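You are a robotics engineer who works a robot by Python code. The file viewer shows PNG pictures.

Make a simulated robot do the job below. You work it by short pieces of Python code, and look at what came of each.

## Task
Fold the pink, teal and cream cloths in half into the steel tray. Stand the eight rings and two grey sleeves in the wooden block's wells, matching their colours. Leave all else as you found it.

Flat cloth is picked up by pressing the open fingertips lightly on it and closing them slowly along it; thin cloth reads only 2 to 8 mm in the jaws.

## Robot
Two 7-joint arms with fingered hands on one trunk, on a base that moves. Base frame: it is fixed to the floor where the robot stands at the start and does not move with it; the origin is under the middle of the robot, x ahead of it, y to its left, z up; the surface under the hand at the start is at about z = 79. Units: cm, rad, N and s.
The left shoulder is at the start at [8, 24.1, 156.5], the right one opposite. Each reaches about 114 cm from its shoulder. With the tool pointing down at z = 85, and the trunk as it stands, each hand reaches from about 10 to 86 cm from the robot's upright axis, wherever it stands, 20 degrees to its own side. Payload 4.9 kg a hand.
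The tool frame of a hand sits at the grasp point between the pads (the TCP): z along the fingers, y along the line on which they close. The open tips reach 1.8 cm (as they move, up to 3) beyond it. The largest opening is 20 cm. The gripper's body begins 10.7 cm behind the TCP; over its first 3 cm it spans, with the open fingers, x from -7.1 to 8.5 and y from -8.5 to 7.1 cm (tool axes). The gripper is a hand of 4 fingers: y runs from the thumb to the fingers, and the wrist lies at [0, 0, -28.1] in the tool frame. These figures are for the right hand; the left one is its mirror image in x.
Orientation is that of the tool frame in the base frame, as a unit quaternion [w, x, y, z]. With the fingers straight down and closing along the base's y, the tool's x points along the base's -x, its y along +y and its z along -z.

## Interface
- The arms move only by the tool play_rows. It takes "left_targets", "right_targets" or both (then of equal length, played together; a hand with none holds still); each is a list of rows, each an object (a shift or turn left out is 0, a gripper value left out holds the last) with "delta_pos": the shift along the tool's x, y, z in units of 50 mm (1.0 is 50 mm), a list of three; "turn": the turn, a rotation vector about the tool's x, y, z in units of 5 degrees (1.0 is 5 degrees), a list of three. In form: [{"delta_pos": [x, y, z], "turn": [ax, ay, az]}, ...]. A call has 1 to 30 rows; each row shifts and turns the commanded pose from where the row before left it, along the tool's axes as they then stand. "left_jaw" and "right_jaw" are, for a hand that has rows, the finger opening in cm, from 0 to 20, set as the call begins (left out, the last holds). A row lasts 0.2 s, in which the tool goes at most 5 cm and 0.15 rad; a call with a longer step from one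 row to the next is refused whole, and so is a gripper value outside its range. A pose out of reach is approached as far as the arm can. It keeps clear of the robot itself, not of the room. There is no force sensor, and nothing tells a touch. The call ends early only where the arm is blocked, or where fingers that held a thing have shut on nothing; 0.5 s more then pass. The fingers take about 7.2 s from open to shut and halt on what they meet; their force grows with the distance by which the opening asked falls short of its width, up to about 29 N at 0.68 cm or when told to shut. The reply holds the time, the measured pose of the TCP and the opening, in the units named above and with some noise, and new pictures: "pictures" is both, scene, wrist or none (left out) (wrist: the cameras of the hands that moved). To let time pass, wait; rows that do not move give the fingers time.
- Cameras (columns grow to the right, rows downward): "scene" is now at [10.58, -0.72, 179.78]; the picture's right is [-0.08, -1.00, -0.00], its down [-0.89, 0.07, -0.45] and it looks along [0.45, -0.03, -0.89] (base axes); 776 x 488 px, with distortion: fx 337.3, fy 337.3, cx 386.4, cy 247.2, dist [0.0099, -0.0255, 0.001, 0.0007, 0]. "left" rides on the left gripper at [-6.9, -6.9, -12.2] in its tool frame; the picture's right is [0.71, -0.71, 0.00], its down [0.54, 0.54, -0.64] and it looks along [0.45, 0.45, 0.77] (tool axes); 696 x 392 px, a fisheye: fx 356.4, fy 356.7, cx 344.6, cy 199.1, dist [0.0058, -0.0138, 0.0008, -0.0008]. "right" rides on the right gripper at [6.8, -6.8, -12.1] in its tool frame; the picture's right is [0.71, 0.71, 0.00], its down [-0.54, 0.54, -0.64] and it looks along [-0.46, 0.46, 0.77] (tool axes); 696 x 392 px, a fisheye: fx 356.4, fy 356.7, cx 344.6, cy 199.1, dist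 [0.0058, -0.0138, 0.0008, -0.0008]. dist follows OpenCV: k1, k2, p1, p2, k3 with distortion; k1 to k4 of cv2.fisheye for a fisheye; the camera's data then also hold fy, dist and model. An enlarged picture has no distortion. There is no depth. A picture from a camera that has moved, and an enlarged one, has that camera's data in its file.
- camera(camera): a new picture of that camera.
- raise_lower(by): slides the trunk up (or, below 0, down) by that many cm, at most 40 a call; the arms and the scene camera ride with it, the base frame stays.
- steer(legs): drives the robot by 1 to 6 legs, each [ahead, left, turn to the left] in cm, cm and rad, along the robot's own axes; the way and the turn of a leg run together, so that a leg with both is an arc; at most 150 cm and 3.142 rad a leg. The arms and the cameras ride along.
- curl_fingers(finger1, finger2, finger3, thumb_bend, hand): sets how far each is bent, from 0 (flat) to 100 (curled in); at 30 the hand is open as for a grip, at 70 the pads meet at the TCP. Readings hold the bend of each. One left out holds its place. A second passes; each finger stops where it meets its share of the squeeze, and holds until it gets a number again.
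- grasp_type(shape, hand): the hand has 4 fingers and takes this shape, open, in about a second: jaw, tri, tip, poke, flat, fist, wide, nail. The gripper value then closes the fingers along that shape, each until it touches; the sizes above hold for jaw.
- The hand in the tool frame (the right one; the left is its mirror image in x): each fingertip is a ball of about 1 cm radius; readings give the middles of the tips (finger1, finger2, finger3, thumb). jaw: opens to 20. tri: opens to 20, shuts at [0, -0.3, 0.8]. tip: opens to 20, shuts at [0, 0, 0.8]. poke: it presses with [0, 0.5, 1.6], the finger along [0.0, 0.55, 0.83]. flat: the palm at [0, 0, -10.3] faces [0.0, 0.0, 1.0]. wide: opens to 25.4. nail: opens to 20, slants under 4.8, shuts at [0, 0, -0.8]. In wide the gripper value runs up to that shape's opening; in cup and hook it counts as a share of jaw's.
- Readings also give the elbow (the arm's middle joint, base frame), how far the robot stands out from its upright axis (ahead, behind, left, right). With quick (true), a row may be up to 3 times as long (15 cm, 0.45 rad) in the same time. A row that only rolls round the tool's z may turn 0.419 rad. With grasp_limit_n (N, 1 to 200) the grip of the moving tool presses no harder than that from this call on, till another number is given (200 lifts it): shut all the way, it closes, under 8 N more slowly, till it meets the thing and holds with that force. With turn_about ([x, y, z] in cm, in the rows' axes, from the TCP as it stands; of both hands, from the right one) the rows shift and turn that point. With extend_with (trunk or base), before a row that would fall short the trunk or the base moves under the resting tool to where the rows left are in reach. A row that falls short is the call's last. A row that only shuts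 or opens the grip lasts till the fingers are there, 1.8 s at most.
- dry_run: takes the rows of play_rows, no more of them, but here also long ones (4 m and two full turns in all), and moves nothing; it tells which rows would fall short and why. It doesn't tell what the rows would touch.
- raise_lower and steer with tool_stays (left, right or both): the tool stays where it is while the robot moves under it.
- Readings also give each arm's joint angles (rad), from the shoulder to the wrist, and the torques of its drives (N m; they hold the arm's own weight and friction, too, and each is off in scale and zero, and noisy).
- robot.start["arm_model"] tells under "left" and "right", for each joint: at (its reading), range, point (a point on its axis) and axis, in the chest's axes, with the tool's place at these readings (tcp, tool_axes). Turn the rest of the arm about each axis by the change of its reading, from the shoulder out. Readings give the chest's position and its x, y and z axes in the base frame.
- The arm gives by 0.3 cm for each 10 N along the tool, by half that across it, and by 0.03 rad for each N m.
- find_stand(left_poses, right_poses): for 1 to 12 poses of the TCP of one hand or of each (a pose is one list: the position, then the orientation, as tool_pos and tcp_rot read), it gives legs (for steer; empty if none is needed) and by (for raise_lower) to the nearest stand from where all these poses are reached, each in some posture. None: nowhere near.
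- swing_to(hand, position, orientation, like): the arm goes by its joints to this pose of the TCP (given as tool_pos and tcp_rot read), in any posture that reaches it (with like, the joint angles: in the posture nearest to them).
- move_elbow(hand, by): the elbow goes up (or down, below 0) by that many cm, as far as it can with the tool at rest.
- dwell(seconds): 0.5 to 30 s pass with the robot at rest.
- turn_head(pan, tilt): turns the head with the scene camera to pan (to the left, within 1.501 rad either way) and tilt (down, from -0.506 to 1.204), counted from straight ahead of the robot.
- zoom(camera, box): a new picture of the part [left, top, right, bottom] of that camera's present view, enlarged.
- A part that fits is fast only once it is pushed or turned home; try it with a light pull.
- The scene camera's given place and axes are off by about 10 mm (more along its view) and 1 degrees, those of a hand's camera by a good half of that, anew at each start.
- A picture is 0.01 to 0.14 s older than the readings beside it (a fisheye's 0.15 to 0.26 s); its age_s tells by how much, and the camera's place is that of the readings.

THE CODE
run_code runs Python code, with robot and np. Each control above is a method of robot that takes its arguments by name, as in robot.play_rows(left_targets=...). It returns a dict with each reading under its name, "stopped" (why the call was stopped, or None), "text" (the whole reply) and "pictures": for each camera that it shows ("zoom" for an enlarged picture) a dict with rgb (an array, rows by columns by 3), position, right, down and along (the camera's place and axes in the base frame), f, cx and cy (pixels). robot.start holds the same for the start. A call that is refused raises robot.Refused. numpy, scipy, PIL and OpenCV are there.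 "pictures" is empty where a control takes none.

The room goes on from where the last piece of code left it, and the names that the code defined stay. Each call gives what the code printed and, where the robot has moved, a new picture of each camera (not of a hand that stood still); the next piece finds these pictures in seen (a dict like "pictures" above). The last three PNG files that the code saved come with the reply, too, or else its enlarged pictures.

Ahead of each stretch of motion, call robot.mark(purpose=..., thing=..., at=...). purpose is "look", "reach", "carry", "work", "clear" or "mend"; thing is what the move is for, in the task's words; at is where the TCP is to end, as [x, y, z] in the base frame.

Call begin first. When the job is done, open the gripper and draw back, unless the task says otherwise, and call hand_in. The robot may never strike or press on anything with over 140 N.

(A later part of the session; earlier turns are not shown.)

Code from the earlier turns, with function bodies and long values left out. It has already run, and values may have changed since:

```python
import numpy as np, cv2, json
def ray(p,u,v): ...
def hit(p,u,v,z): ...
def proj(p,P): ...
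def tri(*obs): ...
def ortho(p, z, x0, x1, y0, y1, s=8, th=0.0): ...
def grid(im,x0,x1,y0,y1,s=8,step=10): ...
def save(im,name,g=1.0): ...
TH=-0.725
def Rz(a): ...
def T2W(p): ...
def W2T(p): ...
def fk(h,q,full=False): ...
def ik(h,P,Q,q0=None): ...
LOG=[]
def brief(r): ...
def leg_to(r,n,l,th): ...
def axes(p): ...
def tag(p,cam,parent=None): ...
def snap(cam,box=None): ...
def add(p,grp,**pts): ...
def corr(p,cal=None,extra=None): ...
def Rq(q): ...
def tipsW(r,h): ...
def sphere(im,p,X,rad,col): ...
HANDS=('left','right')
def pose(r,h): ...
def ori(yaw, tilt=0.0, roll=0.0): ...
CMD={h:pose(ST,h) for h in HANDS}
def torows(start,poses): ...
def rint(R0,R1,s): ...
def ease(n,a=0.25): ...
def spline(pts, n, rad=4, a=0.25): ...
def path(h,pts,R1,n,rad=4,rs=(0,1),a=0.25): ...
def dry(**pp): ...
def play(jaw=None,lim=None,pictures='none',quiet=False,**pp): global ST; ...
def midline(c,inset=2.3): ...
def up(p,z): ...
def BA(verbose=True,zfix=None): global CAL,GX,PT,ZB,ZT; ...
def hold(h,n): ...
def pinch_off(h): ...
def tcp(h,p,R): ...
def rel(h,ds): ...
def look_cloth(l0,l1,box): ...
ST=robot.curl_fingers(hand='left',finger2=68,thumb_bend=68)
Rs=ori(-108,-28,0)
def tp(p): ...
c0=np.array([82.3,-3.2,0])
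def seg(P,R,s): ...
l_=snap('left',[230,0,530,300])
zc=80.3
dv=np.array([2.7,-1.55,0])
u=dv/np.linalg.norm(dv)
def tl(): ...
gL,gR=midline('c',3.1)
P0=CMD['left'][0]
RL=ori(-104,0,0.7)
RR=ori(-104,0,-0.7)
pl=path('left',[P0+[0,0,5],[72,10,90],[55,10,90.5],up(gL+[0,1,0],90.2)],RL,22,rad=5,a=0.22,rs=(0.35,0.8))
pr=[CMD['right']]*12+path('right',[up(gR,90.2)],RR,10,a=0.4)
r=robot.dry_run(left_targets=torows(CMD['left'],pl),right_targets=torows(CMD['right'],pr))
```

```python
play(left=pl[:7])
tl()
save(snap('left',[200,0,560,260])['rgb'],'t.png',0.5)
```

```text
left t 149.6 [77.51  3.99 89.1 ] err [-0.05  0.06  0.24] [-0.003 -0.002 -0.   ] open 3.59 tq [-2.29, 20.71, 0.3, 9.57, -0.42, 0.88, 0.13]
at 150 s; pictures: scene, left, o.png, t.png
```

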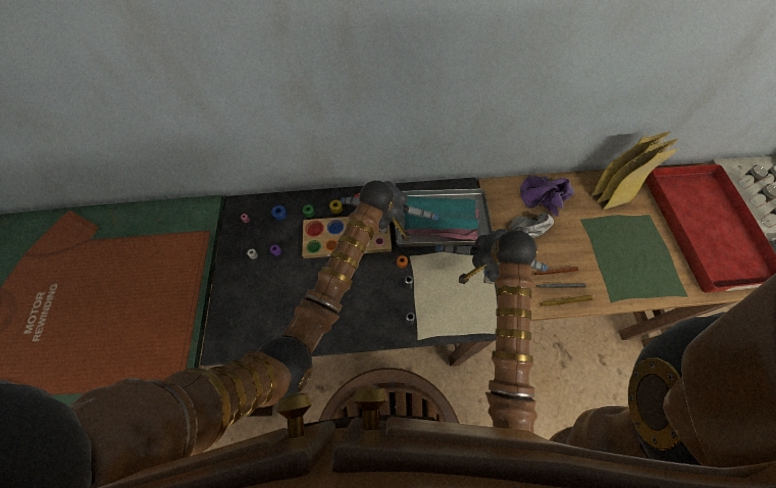

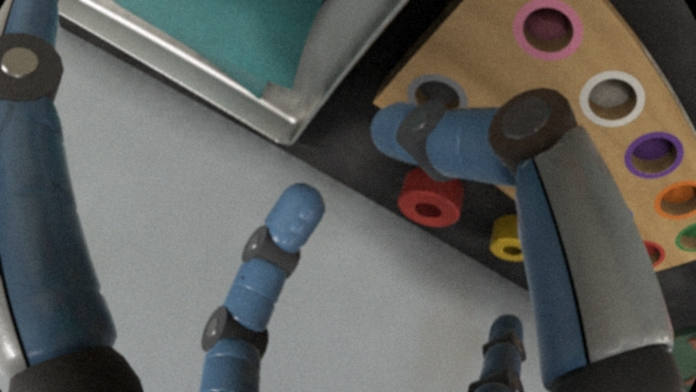

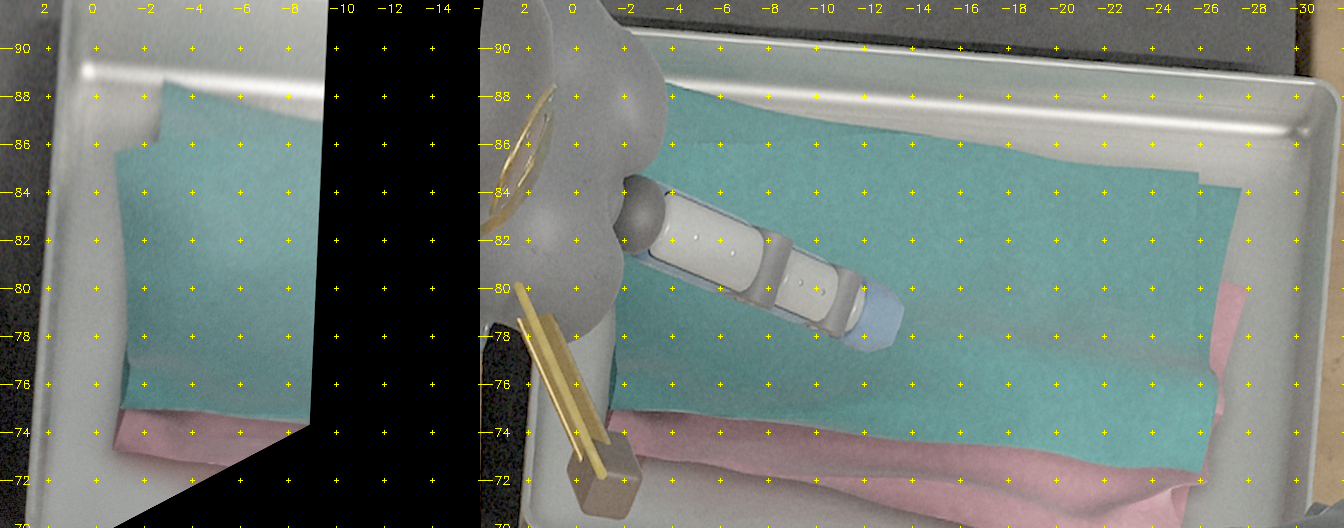

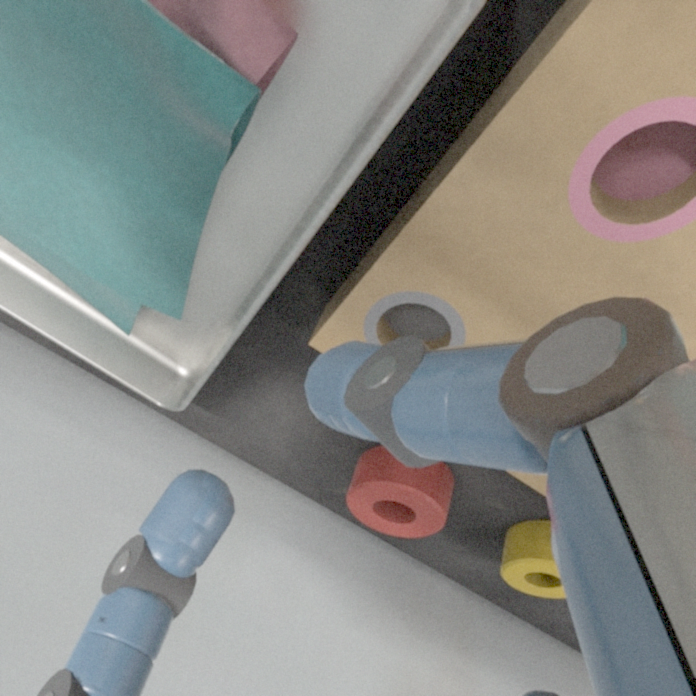

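```python
pl=path('left',[[71,10,90],[55,10,90.5],up(gL,90),up(gL,82.0)],RL,22,rad=4,a=0.22,rs=(0.2,0.62))
pr=[CMD['right']]*9+path('right',[up(gR,90),up(gR,82.0)],RR,13,rad=3,a=0.3,rs=(0,0.5))
print([round(float(np.min(np.linalg.norm(seg(p,R_,-1)[:,None]-seg(q,Q_,1)[None],axis=2))),1) for (p,R_),(q,Q_) in zip(pl,pr)])
print([(p.round(1).tolist(),q[2].round(1)) for (p,_),(q,_) in zip(pl[12:],pr[12:])])
r=robot.dry_run(left_targets=torows(CMD['left'],pl),right_targets=torows(CMD['right'],pr));print(r['text'][:100])
dmin=min(float(np.min(np.linalg.norm(seg(p,R_,-1)[:,None]-seg(q,Q_,1)[None],axis=2))) for (p,R_),(q,Q_) in zip(pl,pr))
if r['text'].startswith('every row') and dmin>3.8:
    play(left=pl,right=pr,jaw=5.2,lim=8)
    look_cloth(-32,6,[395,240,520,355])
```

```text
[11.1, 10.5, 9.5, 8.4, 7.3, 6.3, 5.6, 5.4, 6.1, 7.1, 8.0, 7.9, 6.7, 5.3, 4.4, 4.3, 4.0, 4.0, 4.2, 4.5, 4.5, 4.5]
[([54.1, 6.4, 90.4], np.float64(90.3)), ([53.5, 4.1, 90.3], np.float64(89.9)), ([52.9, 1.7, 90.2], np.float64(89.0)), ([52.3, -0.6, 90.1], np.float64(87.8)), ([51.7, -2.8, 89.4], np.float64(86.6)), ([51.4, -4.1, 87.4], np.float64(85.3)), ([51.3, -4.2, 85.3], np.float64(84.0)), ([51.3, -4.2, 83.7], np.float64(83.0)), ([51.3, -4.2, 82.6], np.float64(82.4)), ([51.3, -4.2, 82.0], np.float64(82.0))]
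every row is in reach
left fingertips at the last pose, as now bent (base frame): [[23.6, -45.3, 83.
left t 154.5 [51.22 -4.12 82.13] err [-0.13  0.09  0.13] [ 0.    -0.004 -0.003] open 5.25 tq [-1.54, 17.63, 1.56, 8.85, -0.31, 0.07, 0.07]
right t 154.5 [ 50.71 -22.99  81.97] err [-0.01  0.04 -0.03] [-0.002  0.001  0.002] open 5.22 tq [0.03, 11.52, 0.38, 12.29, 0.24, 0.03, 0.02]
at 154 s; pictures: scene, right, left, o.png
```

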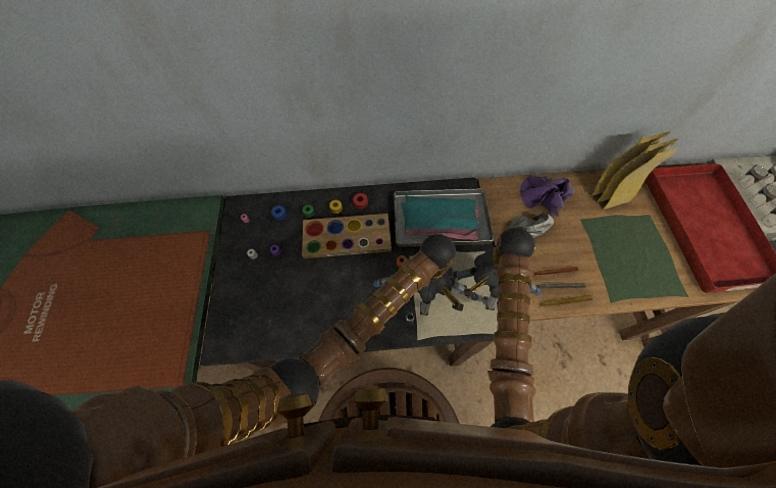

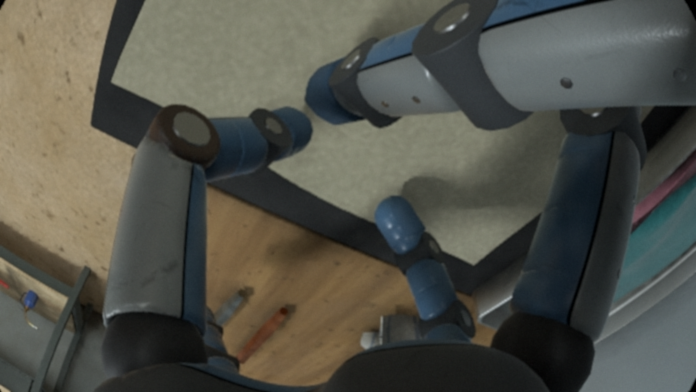

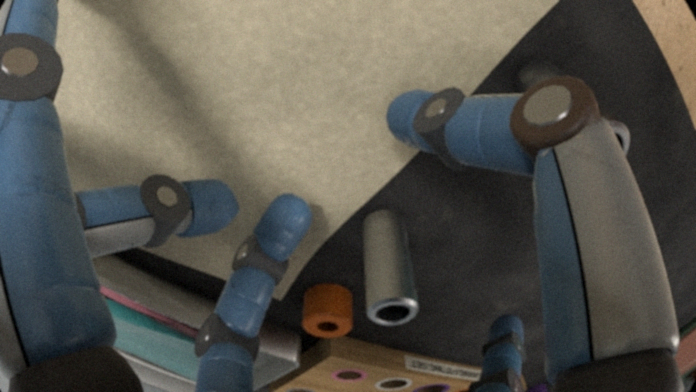

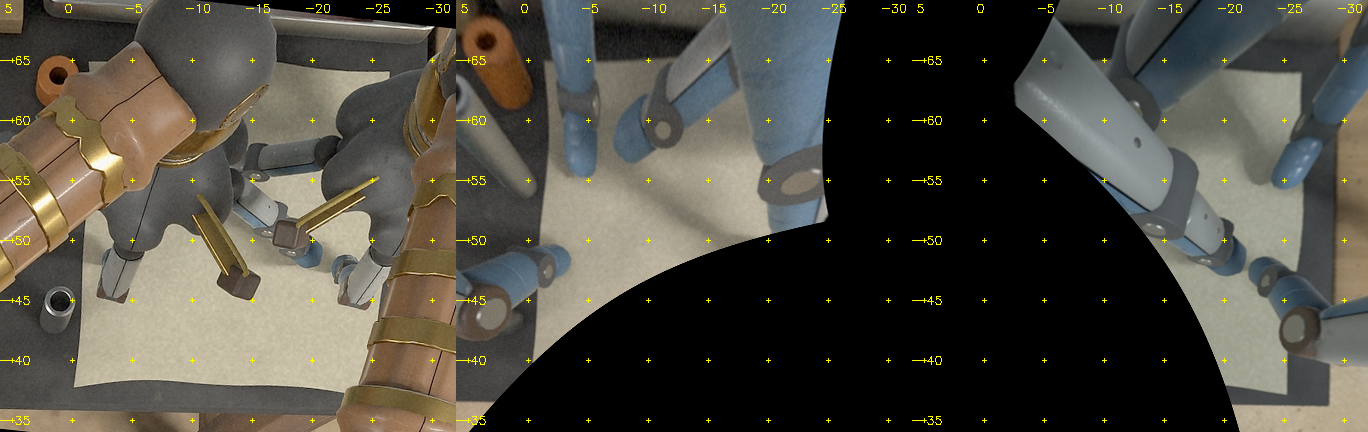

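```python
play(left=path('left',[up(gL+[0.08,0,0],80.71)],RL,4,a=0.45),right=path('right',[up(gR,80.84)],RR,4,a=0.45))
for h in HANDS: print(ST[h+'_fingertips'],tipsW(ST,h)[:,2].round(2))
robot.mark(purpose='work',thing='cream cloth',at=T2W(up(gL,80.85)).tolist())
play(left=hold('left',10),right=hold('right',10),jaw=1.3,lim=3)
for h in HANDS: print(ST[h+'_opening'],ST[h+'_fingertips'],ST[h+'_bend'])
look_cloth(-32,6,[395,240,520,355])
save(np.hstack([snap('left',[220,50,480,310])['rgb'],snap('right',[220,50,480,310])['rgb']]),'t.png',0.9)
```

```text
left t 155.6 [51.32 -4.1  80.94] err [-0.11  0.11  0.23] [ 0.    -0.004 -0.003] open 5.29 tq [-1.03, 17.18, 0.28, 8.36, -0.27, 0.0, 0.01]
right t 155.6 [ 50.74 -22.96  80.94] err [0.02 0.07 0.1 ] [-0.003 -0.004  0.002] open 5.25 tq [-0.34, 8.39, 0.15, 10.91, 0.23, -0.2, 0.08]
[[-14.7, 0.05, -1.39], [-0.03, 3.64, 0.78], [14.6, -0.03, -1.34], [-0.06, -3.54, 0.84]] [82.13 80.17 82.47 80.08]
[[14.47, 0.07, -1.26], [0.03, 3.59, 0.86], [-14.52, -0.06, -1.24], [-0.04, -3.62, 0.81]] [82.   80.09 82.38 80.12]
STOPPED stopped in row 4 (right hand): the held thing left the tool; the commanded pose is now the measured one clock: 157.1
left_tool_pos: [35.71, -37.08, 80.81]
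left_tcp_rot: [0.0, 0.956, 0.295, 0.007]
left_opening: 2.89
left_shape: tip
left_bend: [14.0, 67.0, 14.0, 65.0]
left_fingertips: [[-13.26, -0.01, -0.37], [0.05, 2.09, 0.54], [13.29, 0.05, -0.31], [0.01, -1.94, 0.7]]
left_joint angles: [-0.675, 0.178, -0.213, 1.396, 0.023, -1.573, 0.648]
left_joint torques: [-1.15, 18.32, 0.63, 8.55, -0.23, 0.06, 0.08]
left_elbow: [37.1, 4.3, 113.2]
right_tool_pos: [22.71, -50.78, 80.88]
right_tcp_rot: [0.002, 0.955, 0.296, -0.007]
right_opening: 2.52
right_shape: tip
right_bend: [11.0, 67.0, 11.0, 65.0]
right_fingertips: [[13.7, 0.07, -0.49], [-0.02, 1.92, 0.66], [-13.6, -0.03, -0.53], [0.0, -2.07, 0.71]]
right_joint angles: [0.264, -0.208, 0.012, 1.812, -0.012, -1.6, -0.04]
right_joint torques: [-0.26, 11.8, 0.19, 11.82, 0.12, 0.23, 0.07]
right_elbow: [0.9, -15.3, 111.9]
left joints allow a turn about the tool's z of: [3.665, -2.443]
right joints allow a turn about the tool's z of: [3.142, -3.142]
trunk travel left (down, up): [-58.3, 25.7]
robot x, y, heading: [14.11, 3.75, -0.738]
stands out: [51.0, 30.0, 35.0, 49.0]
chest position: [14.04, 3.24, 156.47]
chest axes: [[0.7425, -0.6699, -0.002], [0.6699, 0.7425, 0.0012], [0.0007, -0.0022, 1.0]]
head pan, tilt: [-0.077, 1.103]
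stopped in row 4 (right hand): the held thing left the tool; the commanded pose is now the measured one
left t 157.1 [51.32 -4.07 80.81] err [-0.11  0.14  0.1 ] [ 0.    -0.004 -0.003] open 2.89 tq [-1.15, 18.32, 0.63, 8.55, -0.23, 0.06, 0.08]
right t 157.1 [ 50.67 -22.95  80.88] err [-0.05  0.09  0.04] [-0.002  0.001 -0.   ] open 2.52 tq [-0.26, 11.8, 0.19, 11.82, 0.12, 0.23, 0.07]
2.89 [[-13.26, -0.01, -0.37], [0.05, 2.09, 0.54], [13.29, 0.05, -0.31], [0.01, -1.94, 0.7]] [14.0, 67.0, 14.0, 65.0]
2.52 [[13.7, 0.07, -0.49], [-0.02, 1.92, 0.66], [-13.6, -0.03, -0.53], [0.0, -2.07, 0.71]] [11.0, 67.0, 11.0, 65.0]
at 158 s; pictures: scene, right, left, o.png, t.png
```

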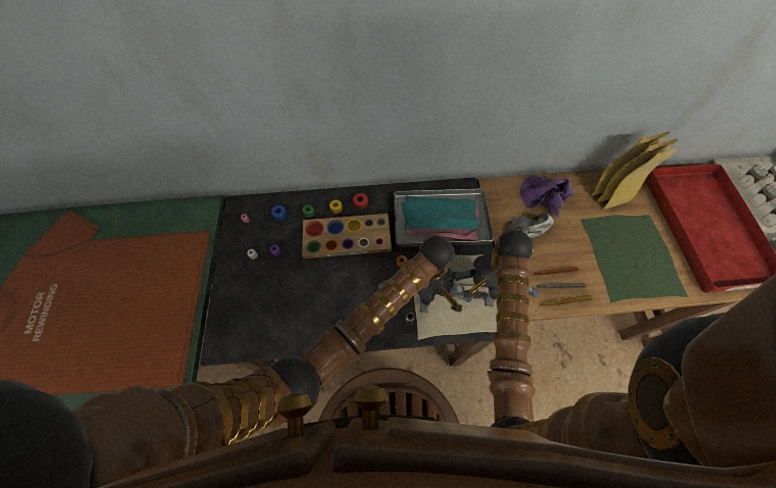

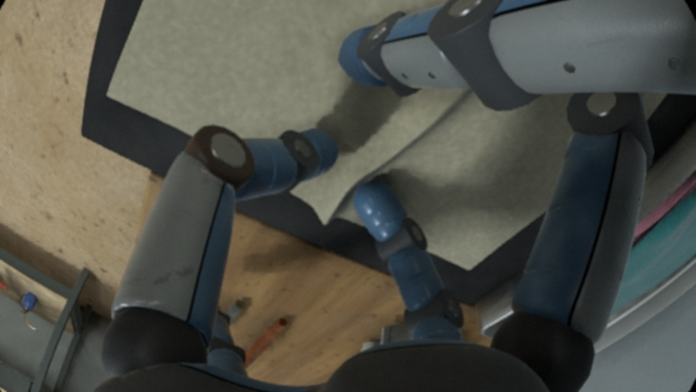

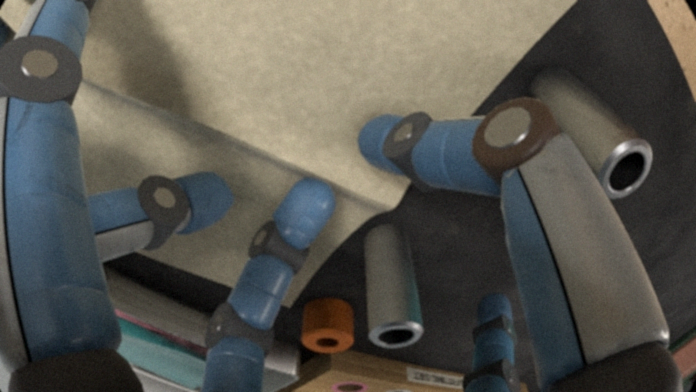

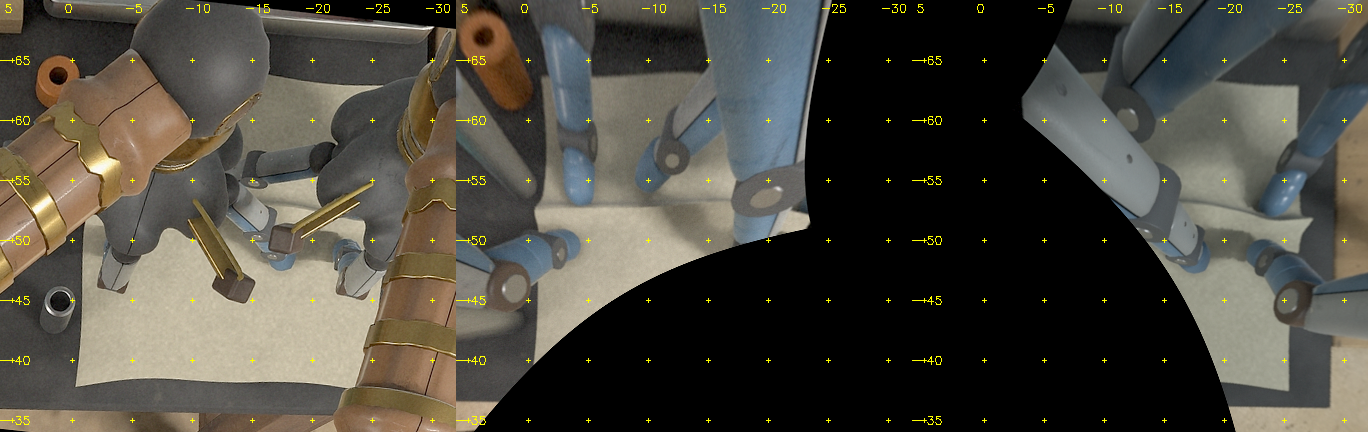

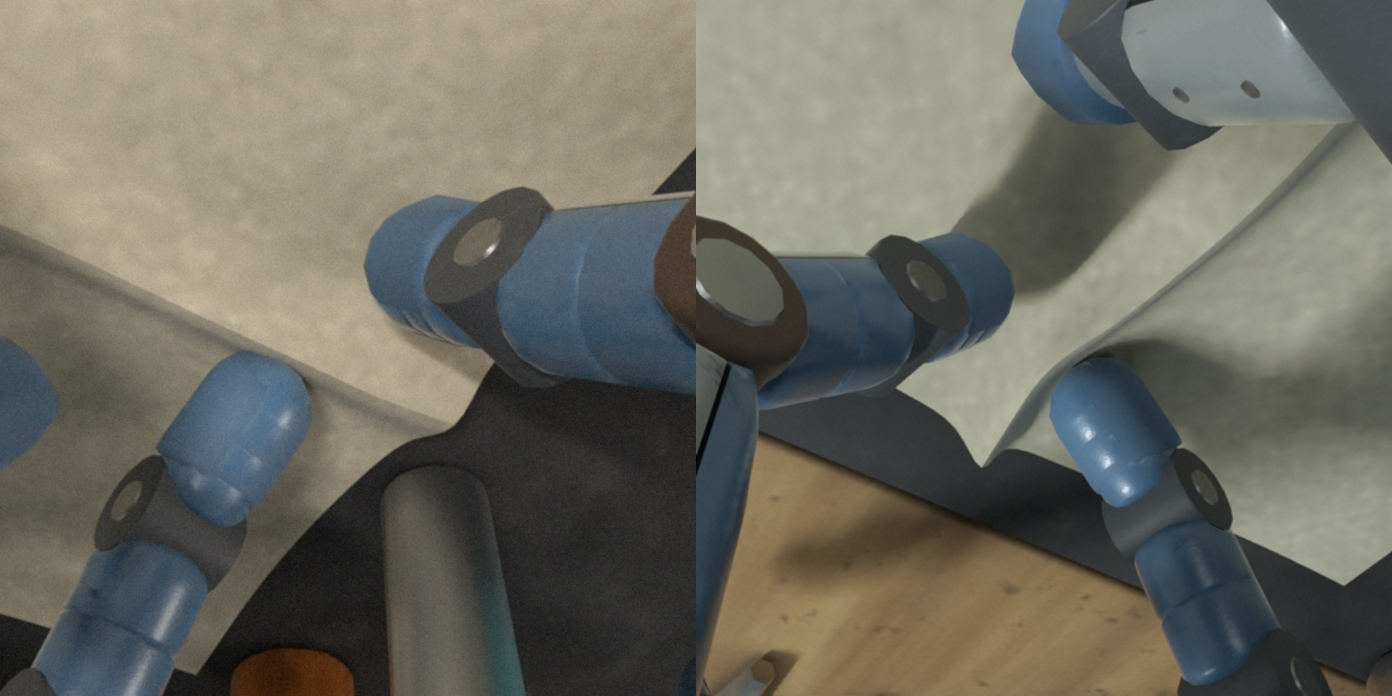

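```python
for h in HANDS: CMD[h]=pose(LOG[-1],h)
gL=np.array([51.9,-4.25,0]);gR=np.array([51.1,-23.0,0])
play(left=[(up(CMD['left'][0],81.4),RL)],right=[(up(CMD['right'][0],81.45),RR)],quiet=True)
zs=[81.45,81.45,81.45,81.45,81.4,81.2,80.9,80.72,80.68]
play(left=[(up(gL,z-0.07),RL) for z in zs],right=[(up(gR,z+0.07),RR) for z in zs],jaw=6.0)
for h in HANDS: print(ST[h+'_fingertips'],tipsW(ST,h)[:,2].round(2))
play(left=hold('left',10),right=hold('right',10),jaw=1.3,lim=3)
for h in HANDS: print(ST[h+'_opening'],ST[h+'_fingertips'],ST[h+'_bend'])
look_cloth(-32,6,[395,240,520,355])
save(np.hstack([snap('left',[220,50,480,310])['rgb'],snap('right',[220,50,480,310])['rgb']]),'t.png',0.9)
```

```text
left t 160.8 [51.9  -4.28 80.87] err [ 0.   -0.03  0.26] [ 0.001 -0.003 -0.003] open 6.18 tq [-1.69, 17.1, 1.05, 7.49, -0.04, 0.42, 0.08]
right t 160.8 [ 51.11 -23.04  80.91] err [ 0.01 -0.04  0.16] [-0.001  0.003 -0.   ] open 6.14 tq [-0.25, 10.72, 0.39, 10.86, 0.37, 0.29, 0.03]
[[-14.63, 0.03, -1.33], [-0.06, 3.94, 0.76], [14.6, 0.01, -1.24], [0.02, -4.04, 0.84]] [82.   80.12 82.31 80.02]
[[14.65, -0.01, -1.27], [0.0, 4.0, 0.75], [-14.52, 0.01, -1.34], [0.03, -3.97, 0.76]] [81.98 80.15 82.45 80.16]
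left t 163.9 [51.83 -4.31 80.79] err [-0.07 -0.06  0.18] [ 0.003  0.004 -0.003] open 1.55 tq [-0.49, 18.06, 1.28, 7.63, -0.87, 0.38, -0.01]
right t 163.9 [ 51.08 -23.02  80.84] err [-0.02 -0.02  0.09] [-0.     0.004 -0.   ] open 3.59 tq [-0.34, 12.33, 0.7, 11.78, 0.18, 0.99, 0.07]
1.55 [[-13.18, 0.0, -0.17], [0.02, 1.37, 0.6], [13.2, 0.03, -0.24], [-0.02, -1.37, 0.72]] [15.0, 69.0, 15.0, 67.0]
3.59 [[13.09, -0.03, -0.22], [0.01, 2.13, 0.55], [-13.09, 0.0, -0.25], [0.03, -2.7, 0.77]] [15.0, 66.0, 15.0, 62.0]
at 166 s; pictures: scene, right, left, o.png, t.png
```

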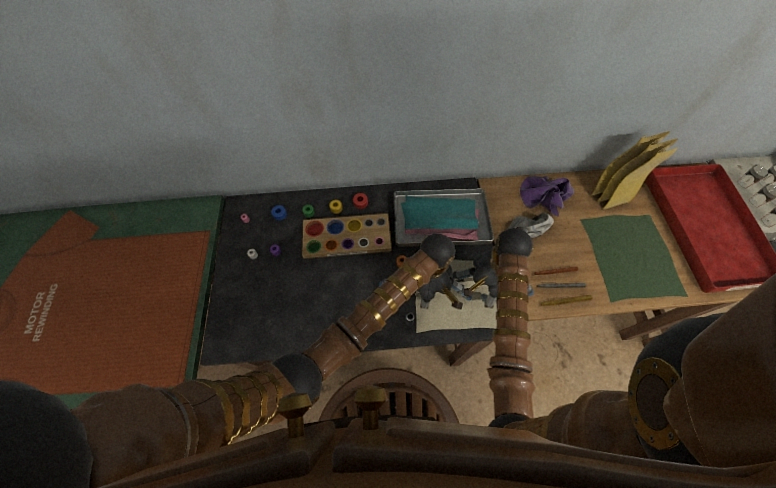

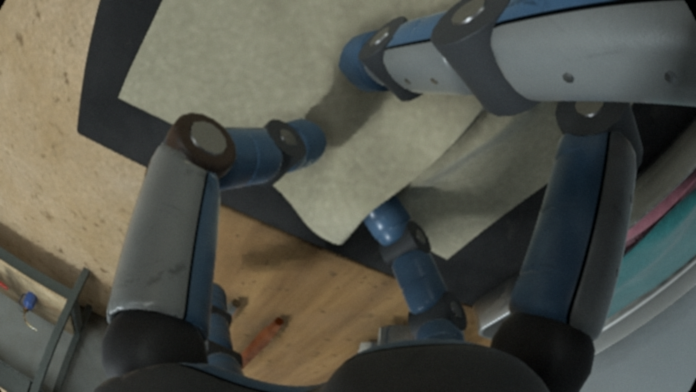

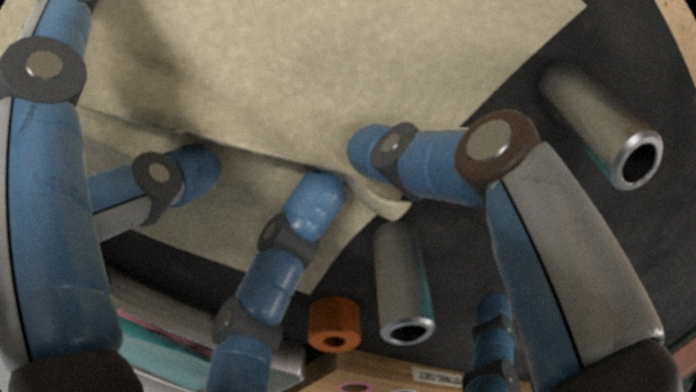

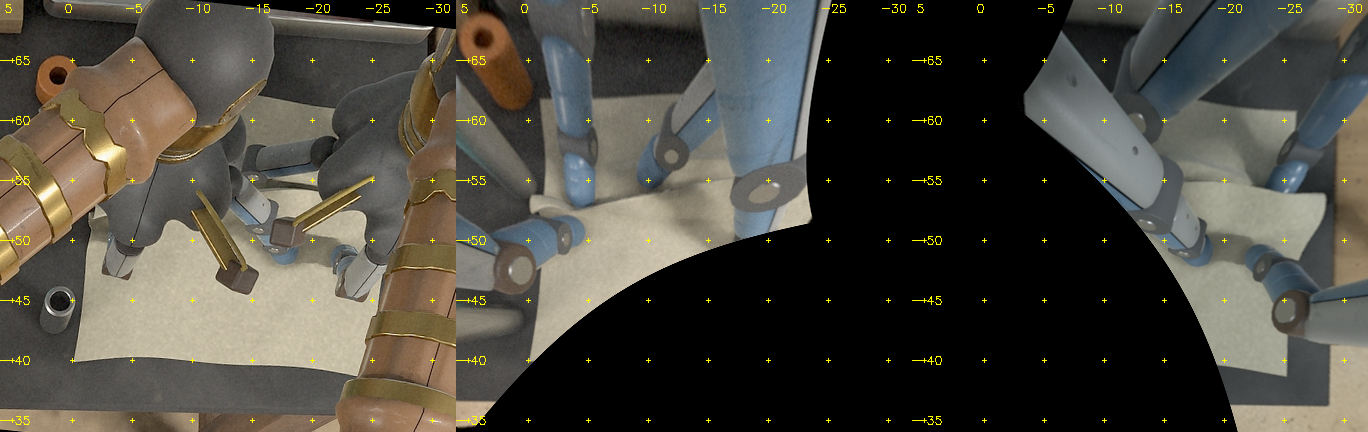

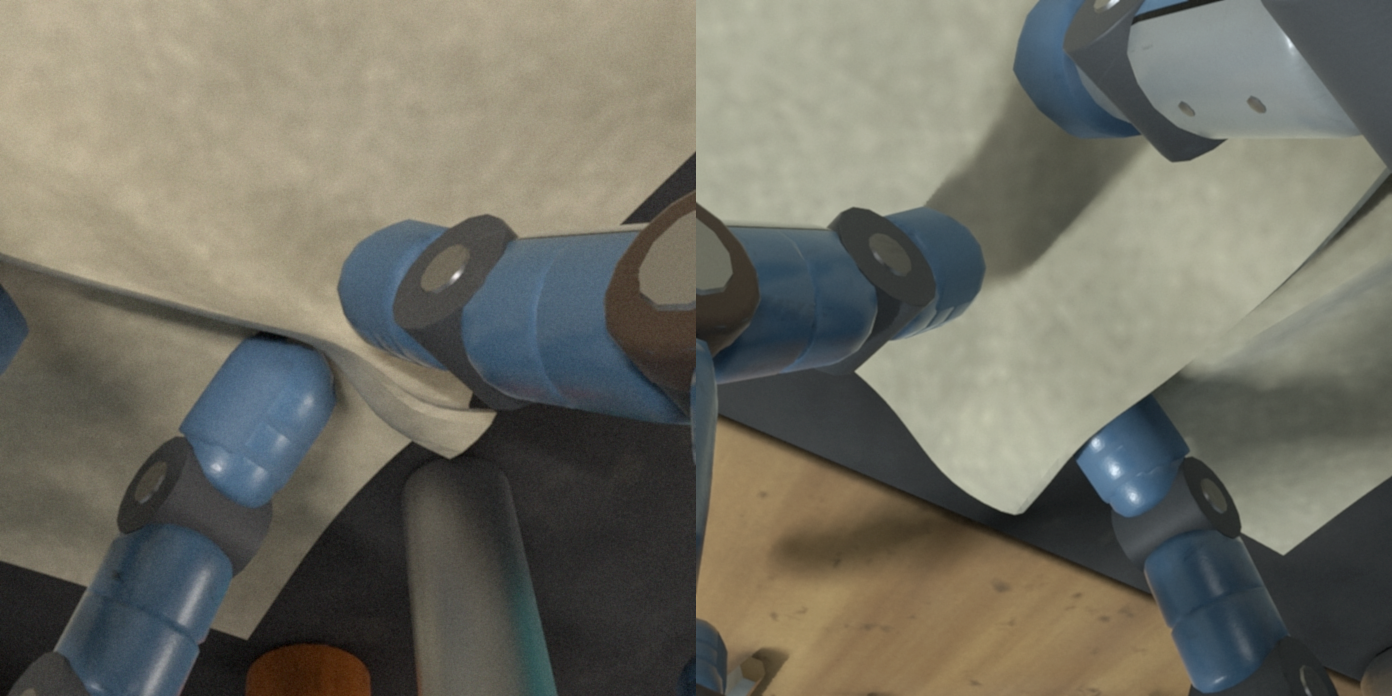

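```python
play(left=[(up(gL,80.62),RL)]*8,right=[(up(gR,80.75),RR)]*8,jaw=0,lim=8)
for h in HANDS: print(ST[h+'_opening'],ST[h+'_fingertips'],ST[h+'_bend'])
save(np.hstack([snap('left',[220,50,480,310])['rgb'],snap('right',[220,50,480,310])['rgb']]),'t.png',0.9)
```

```text
left t 170.4 [51.89 -4.25 80.67] err [-0.01  0.    0.05] [ 0.     0.    -0.003] open 1.33 tq [-1.66, 17.29, 1.09, 8.45, -0.31, -0.37, 0.05]
right t 170.4 [ 51.28 -23.04  81.23] err [ 0.18 -0.04  0.48] [-0.002 -0.002  0.002] open 0.0 tq [-0.46, 5.92, 0.47, 7.73, 0.03, -0.11, 0.06]
1.33 [[-11.62, 0.02, 0.58], [0.01, 0.9, 0.41], [11.49, -0.04, 0.54], [0.06, -1.07, 0.45]] [26.0, 72.0, 26.0, 67.0]
0.0 [[14.48, 0.0, -1.27], [0.08, 0.53, 1.06], [-14.58, 0.04, -1.28], [-0.05, -1.33, 1.12]] [0.0, 69.0, 0.0, 70.0]
at 171 s; pictures: scene, right, t.png
```

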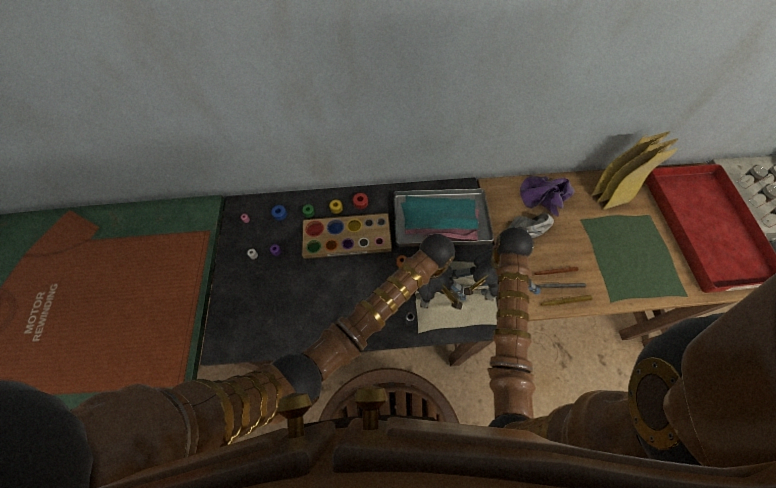

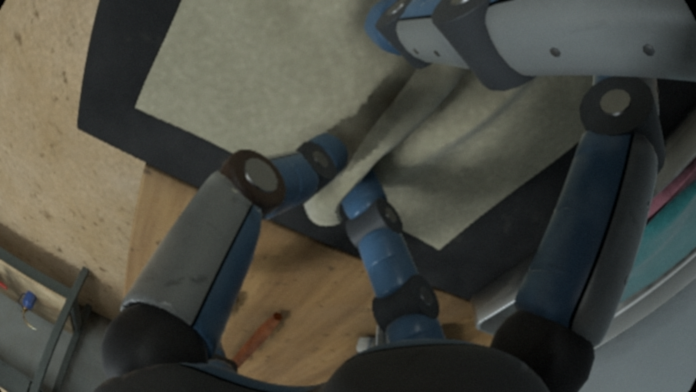

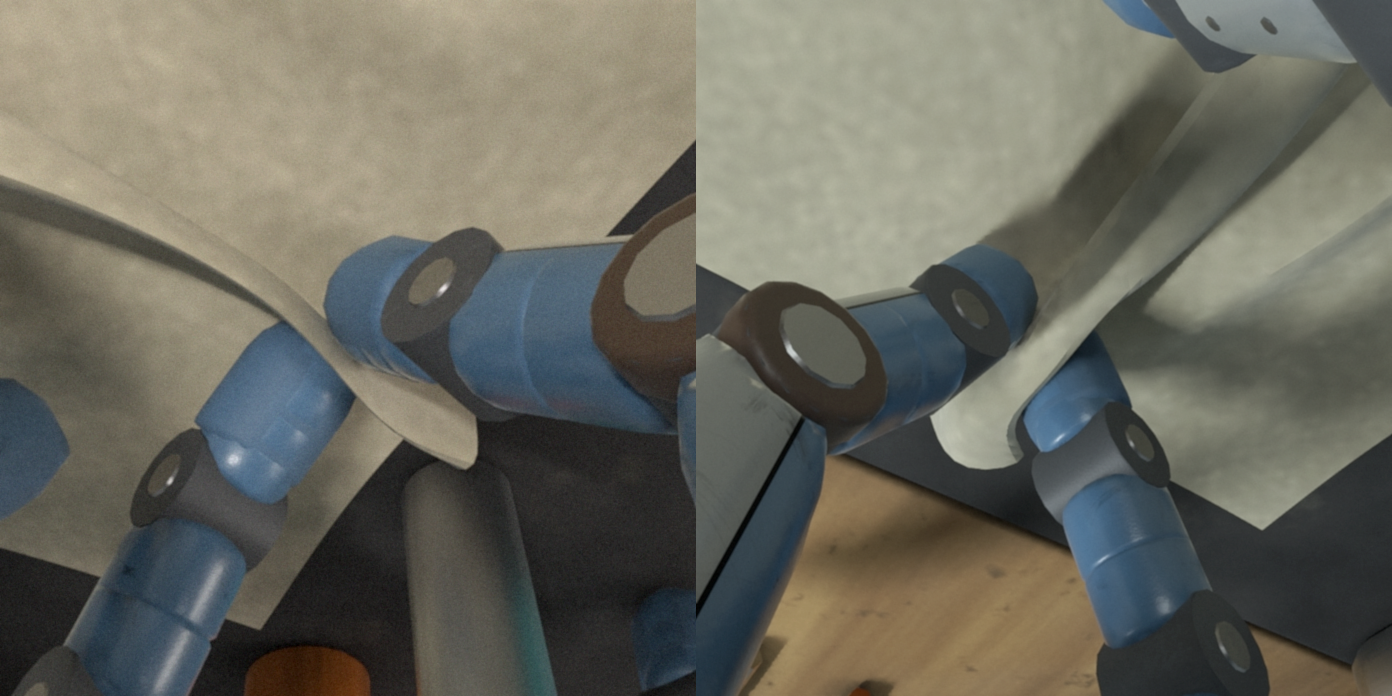

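```python
robot.mark(purpose='work',thing='cream cloth',at=T2W([56,-5.5,97]).tolist())
OFF={h:pinch_off(h) for h in HANDS};print(OFF)
RL2=ori(-106,-14,1);RR2=ori(-106,-14,-1)
pl=path('left',[up(gL+[0,-0.8,0],92.5),tcp('left',[56.5,-5.6,96.3],RL2)],RL2,15,rad=4,a=0.35,rs=(0.15,1));pr=path('right',[up(gR+[0,-0.8,0],92.5),tcp('right',[55.3,-24.25,95.2],RR2)],RR2,15,rad=4,a=0.35,rs=(0.15,1))
r=robot.dry_run(left_targets=torows(CMD['left'],pl),right_targets=torows(CMD['right'],pr));print(r['text'][:100])
if r['text'].startswith('every row'):
    play(left=pl,right=pr)
    for h in HANDS: print(ST[h+'_fingertips'],ST[h+'_bend'])
    l_=snap('left',[130,0,470,220]);r_=snap('right',[260,0,520,250])
    save(np.hstack([l_['rgb'],r_['rgb']]),'t.png',0.8)
    z2_=snap('scene',[385,180,500,252]);save(z2_['rgb'],'z.png',0.65)
```

```text
{'left': array([ 0.035, -0.085,  0.43 ]), 'right': array([ 0.015, -0.4  ,  1.09 ])}
every row is in reach
left fingertips at the last pose, as now bent (base frame): [[28.9, -48.0, 95.
left t 173.9 [56.48 -5.63 96.75] err [0.01 0.   0.01] [-0.002 -0.     0.005] open 1.33 tq [-2.13, 18.84, 1.03, 8.73, -0.53, 0.53, 0.14]
right t 173.9 [ 55.4  -24.27  96.35] err [-0.03  0.01 -0.  ] [0.004 0.003 0.006] open 0.0 tq [-0.1, 11.25, 0.79, 12.15, 0.18, 0.64, 0.06]
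[[-11.62, 0.02, 0.58], [0.01, 0.9, 0.41], [11.49, -0.04, 0.54], [0.06, -1.07, 0.45]] [26.0, 72.0, 26.0, 67.0]
[[11.48, 0.0, 0.63], [0.08, 0.53, 1.06], [-11.58, -0.04, 0.56], [-0.05, -1.33, 1.12]] [26.0, 68.0, 26.0, 70.0]
at 174 s; pictures: scene, right, left, t.png, z.png
```

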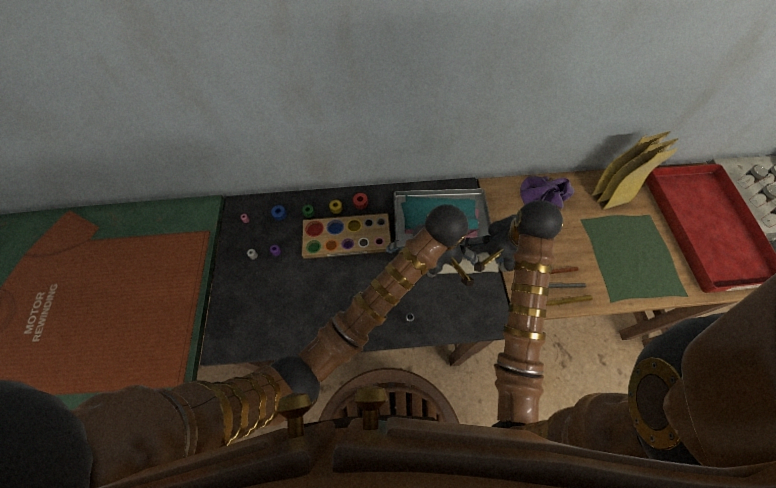

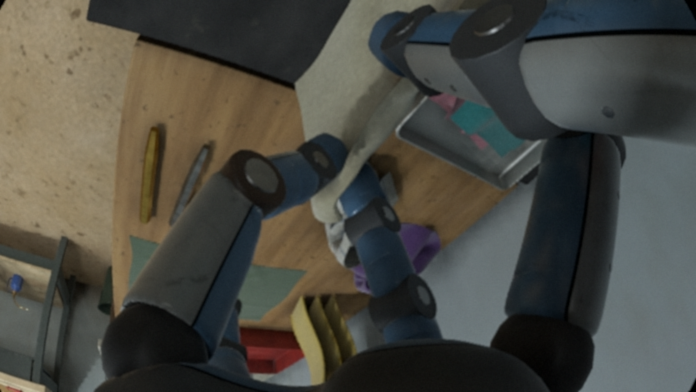

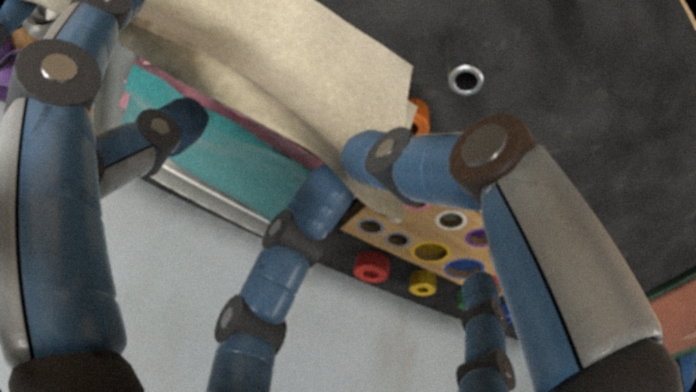

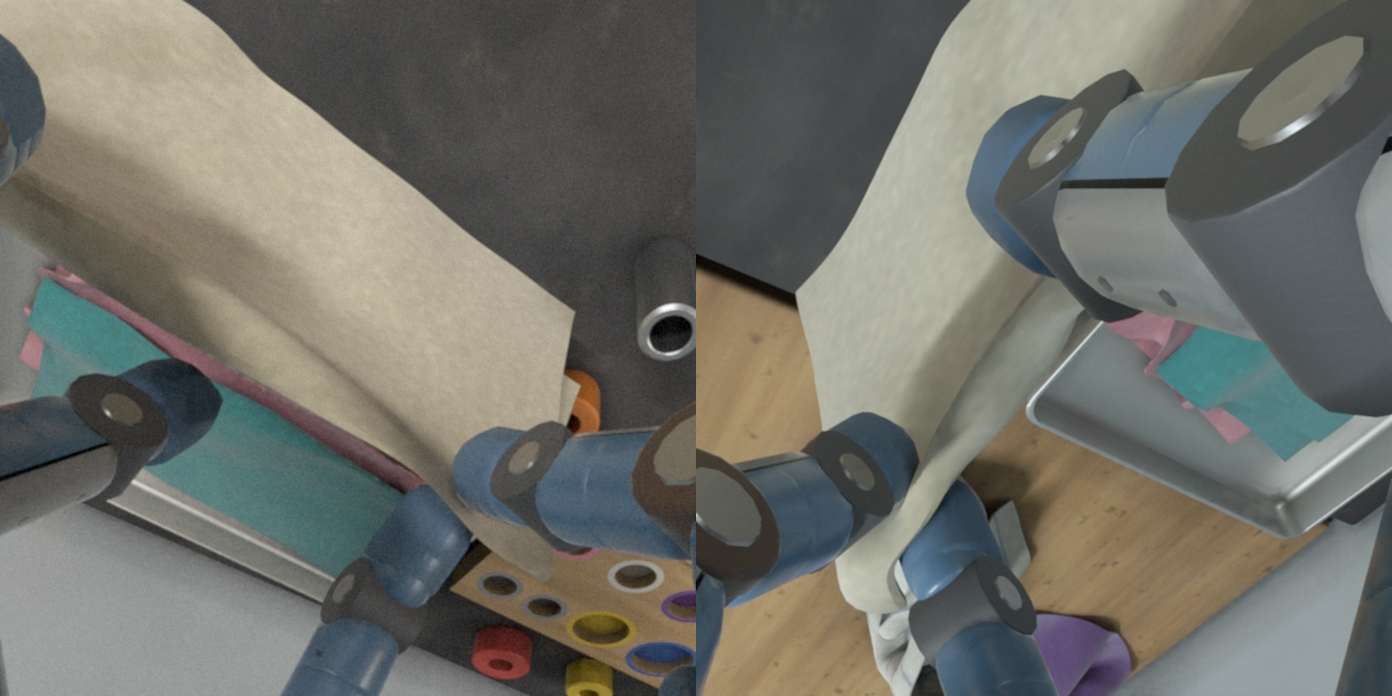

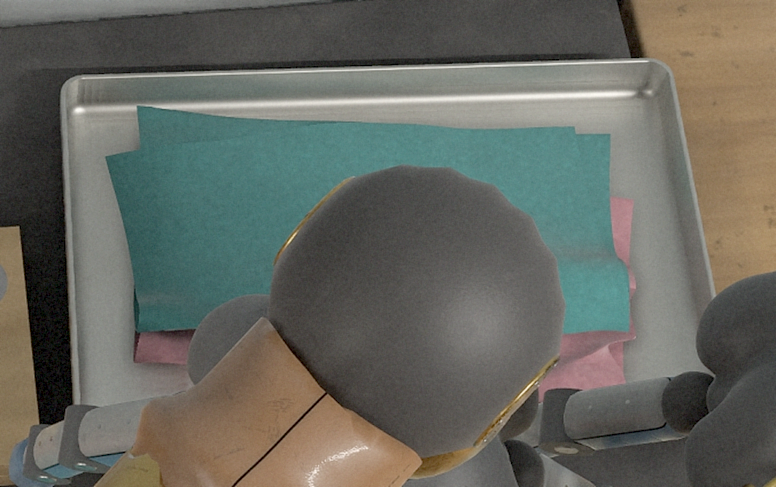

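```python
RL3=ori(-108,-22,1);RR3=ori(-108,-22,-1)
eL=tcp('left',[87.0,-5.4,95.0],RL3);eR=tcp('right',[85.4,-24.0,94.0],RR3)
mid=np.array([-14,-0.5,2.0])
pl=path('left',[eL+mid,eL],RL3,14,rad=14,a=0.45);pr=path('right',[eR+mid,eR],RR3,14,rad=14,a=0.45)
print([np.linalg.norm(a_+Ra@OFF['left']-b_-Rb@OFF['right']).round(2) for (a_,Ra),(b_,Rb) in zip(pl[::3],pr[::3])])
r=robot.dry_run(left_targets=torows(CMD['left'],pl),right_targets=torows(CMD['right'],pr));print(r['text'][:100])
if r['text'].startswith('every row'):
    robot.mark(purpose='carry',thing='cream cloth',at=T2W([74.7,-4.6,83.5]).tolist())
    play(left=pl,right=pr)
    zz=snap('scene',[370,135,520,260]);save(zz['rgb'],'z.png',0.7)
    l_=snap('left',[130,0,470,260]);r_=snap('right',[220,0,520,260])
    save(np.hstack([l_['rgb'],r_['rgb']]),'t.png',0.7)
```

```text
[np.float64(18.72), np.float64(18.7), np.float64(18.68), np.float64(18.68), np.float64(18.69)]
every row is in reach
left fingertips at the last pose, as now bent (base frame): [[51.6, -67.8, 94.
left t 177.4 [86.94 -5.46 95.43] err [ 0.03 -0.05  0.  ] [0.002 0.006 0.005] open 1.33 tq [-1.41, 30.44, 0.78, 9.59, -0.54, 0.77, -0.08]
right t 177.4 [ 85.42 -23.99  95.18] err [ 0.05 -0.    0.02] [ 0.001  0.003 -0.003] open 0.0 tq [-0.63, 33.46, 0.59, 12.7, -0.03, 0.91, 0.1]
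at 178 s; pictures: scene, right, left, z.png, t.png
```

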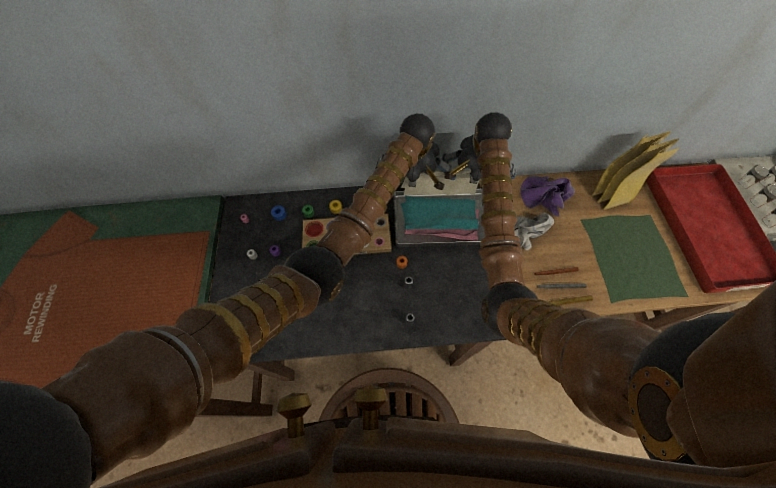

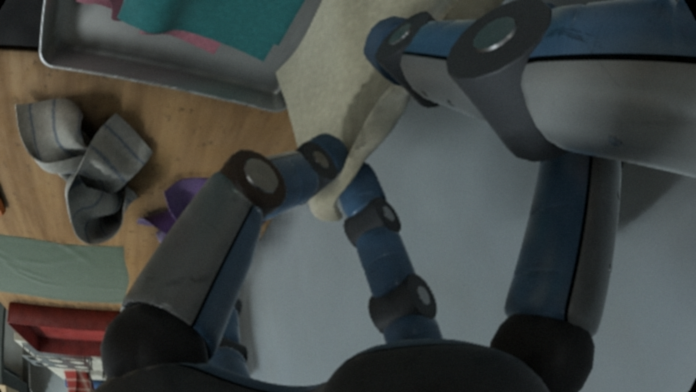

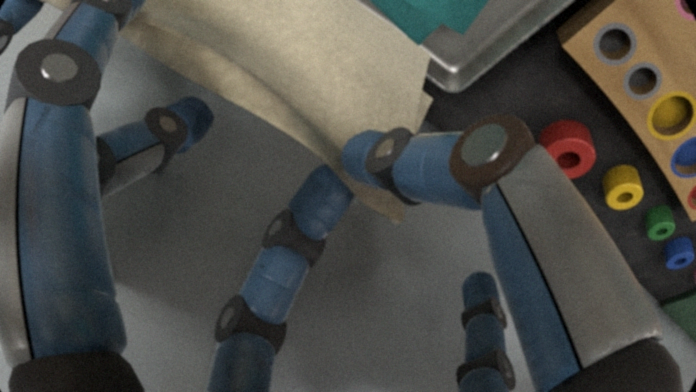

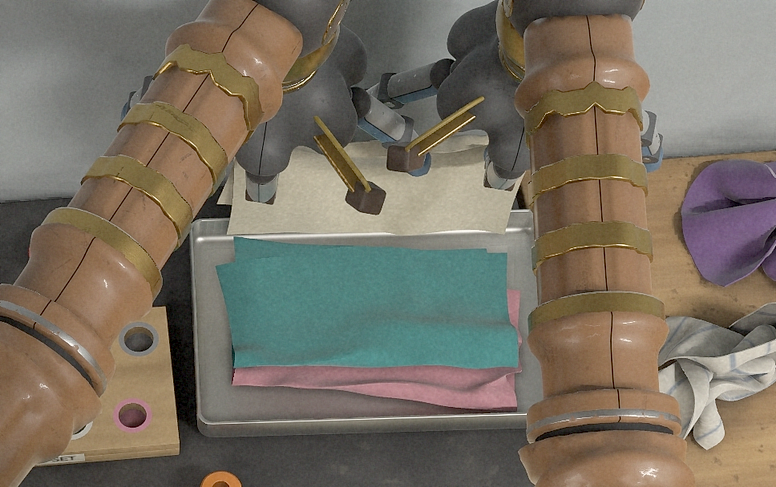

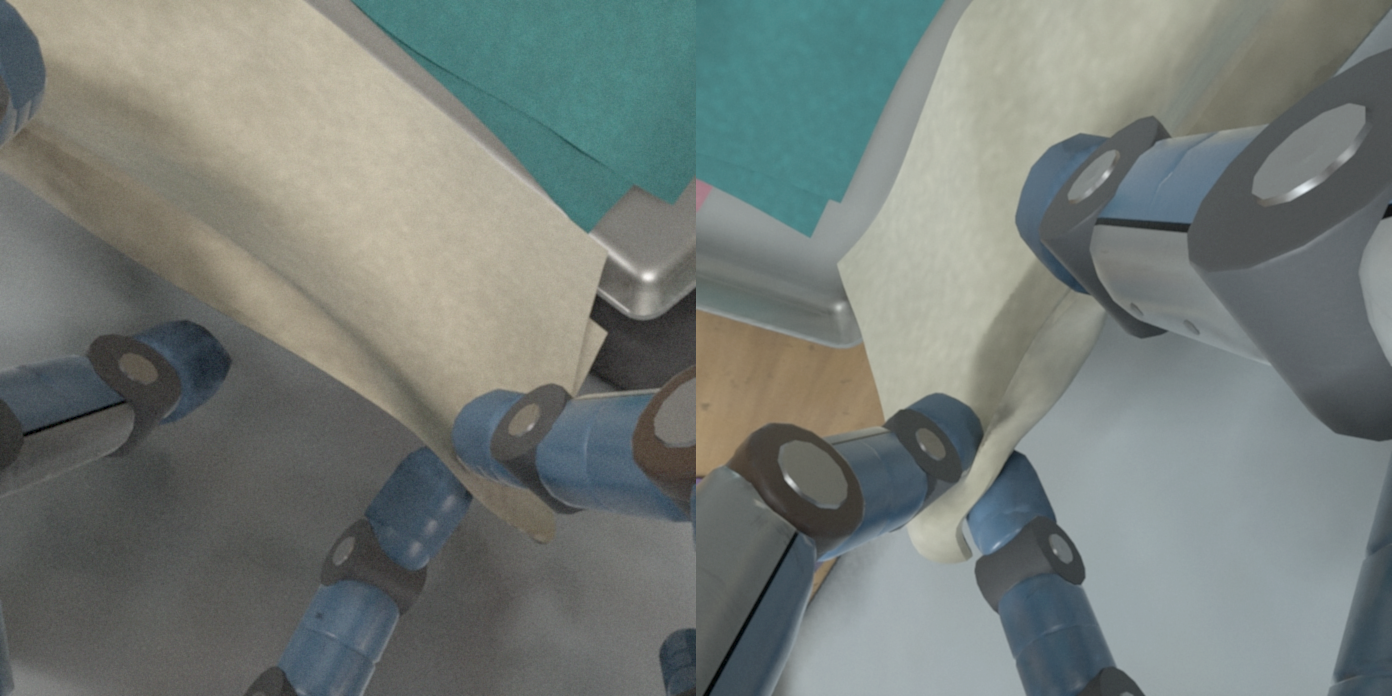

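```python
for nm,o in dict(nearL=[(zz,228,235),(l_,607,256)],farL=[(zz,217,204),(l_,608,333)],nearR=[(zz,505,232),(r_,838-696,264)]).items():
    X,e=tri(*[(corr(p),u,v) for p,u,v in o]);print(nm,W2T(X).round(2),e)
```

```text
nearL [87.4  -2.34 81.98] [0.18, 0.18]
farL [88.03 -1.38 85.6 ] [0.0, 0.0]
nearR [ 85.24 -27.36  81.3 ] [0.02, 0.02]
at 178 s; pictures: none, as the robot has not moved
```

```python
wl=[[86.9,-5.4,93.0],[84.5,-5.25,91.3],[86.1,-5.35,89.2],[83.5,-5.15,86.9],[80,-4.9,84.3],[77.4,-4.7,83.1]]
wr=[[85.3,-24.0,92.4],[82.8,-23.85,90.8],[84.4,-23.95,88.9],[81.8,-23.75,86.7],[78.4,-23.5,84.1],[75.9,-23.3,82.7]]
def thru(h,ws,R,ns):
    # through the way points at set row counts, smoothly
    from scipy.interpolate import PchipInterpolator as PI
    P=np.array([CMD[h][0]]+[tcp(h,p,R) for p in ws]);t=np.r_[0,np.cumsum(ns)]
    return [(p,R) for p in PI(t,P,axis=0)(np.arange(1,t[-1]+1))]
ns=[3,3,3,3,3,4]
pl=thru('left',wl,RL3,ns);pr=thru('right',wr,RR3,ns)
r=robot.dry_run(left_targets=torows(CMD['left'],pl),right_targets=torows(CMD['right'],pr));print(r['text'][:100])
if r['text'].startswith('every row'):
    play(left=pl,right=pr)
    z2_=snap('scene',[390,180,495,248]);save(z2_['rgb'],'z.png',0.7)
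    l_=snap('left',[90,0,440,280]);r_=snap('right',[280,0,600,260])
    save(np.hstack([l_['rgb'],r_['rgb']]),'t.png',0.6)
```

```text
every row is in reach
left fingertips at the last pose, as now bent (base frame): [[44.9, -60.9, 82.
left t 182.4 [77.34 -4.68 83.51] err [ 0.03  0.03 -0.02] [0.001 0.004 0.003] open 1.33 tq [-1.75, 25.81, 0.86, 9.21, -0.52, 0.84, 0.08]
right t 182.4 [ 75.87 -23.27  83.85] err [ 0.01  0.02 -0.01] [ 0.003 -0.001 -0.002] open 0.0 tq [0.23, 25.55, 0.59, 12.89, -0.08, 0.97, 0.04]
at 183 s; pictures: scene, right, left, z.png, t.png
```

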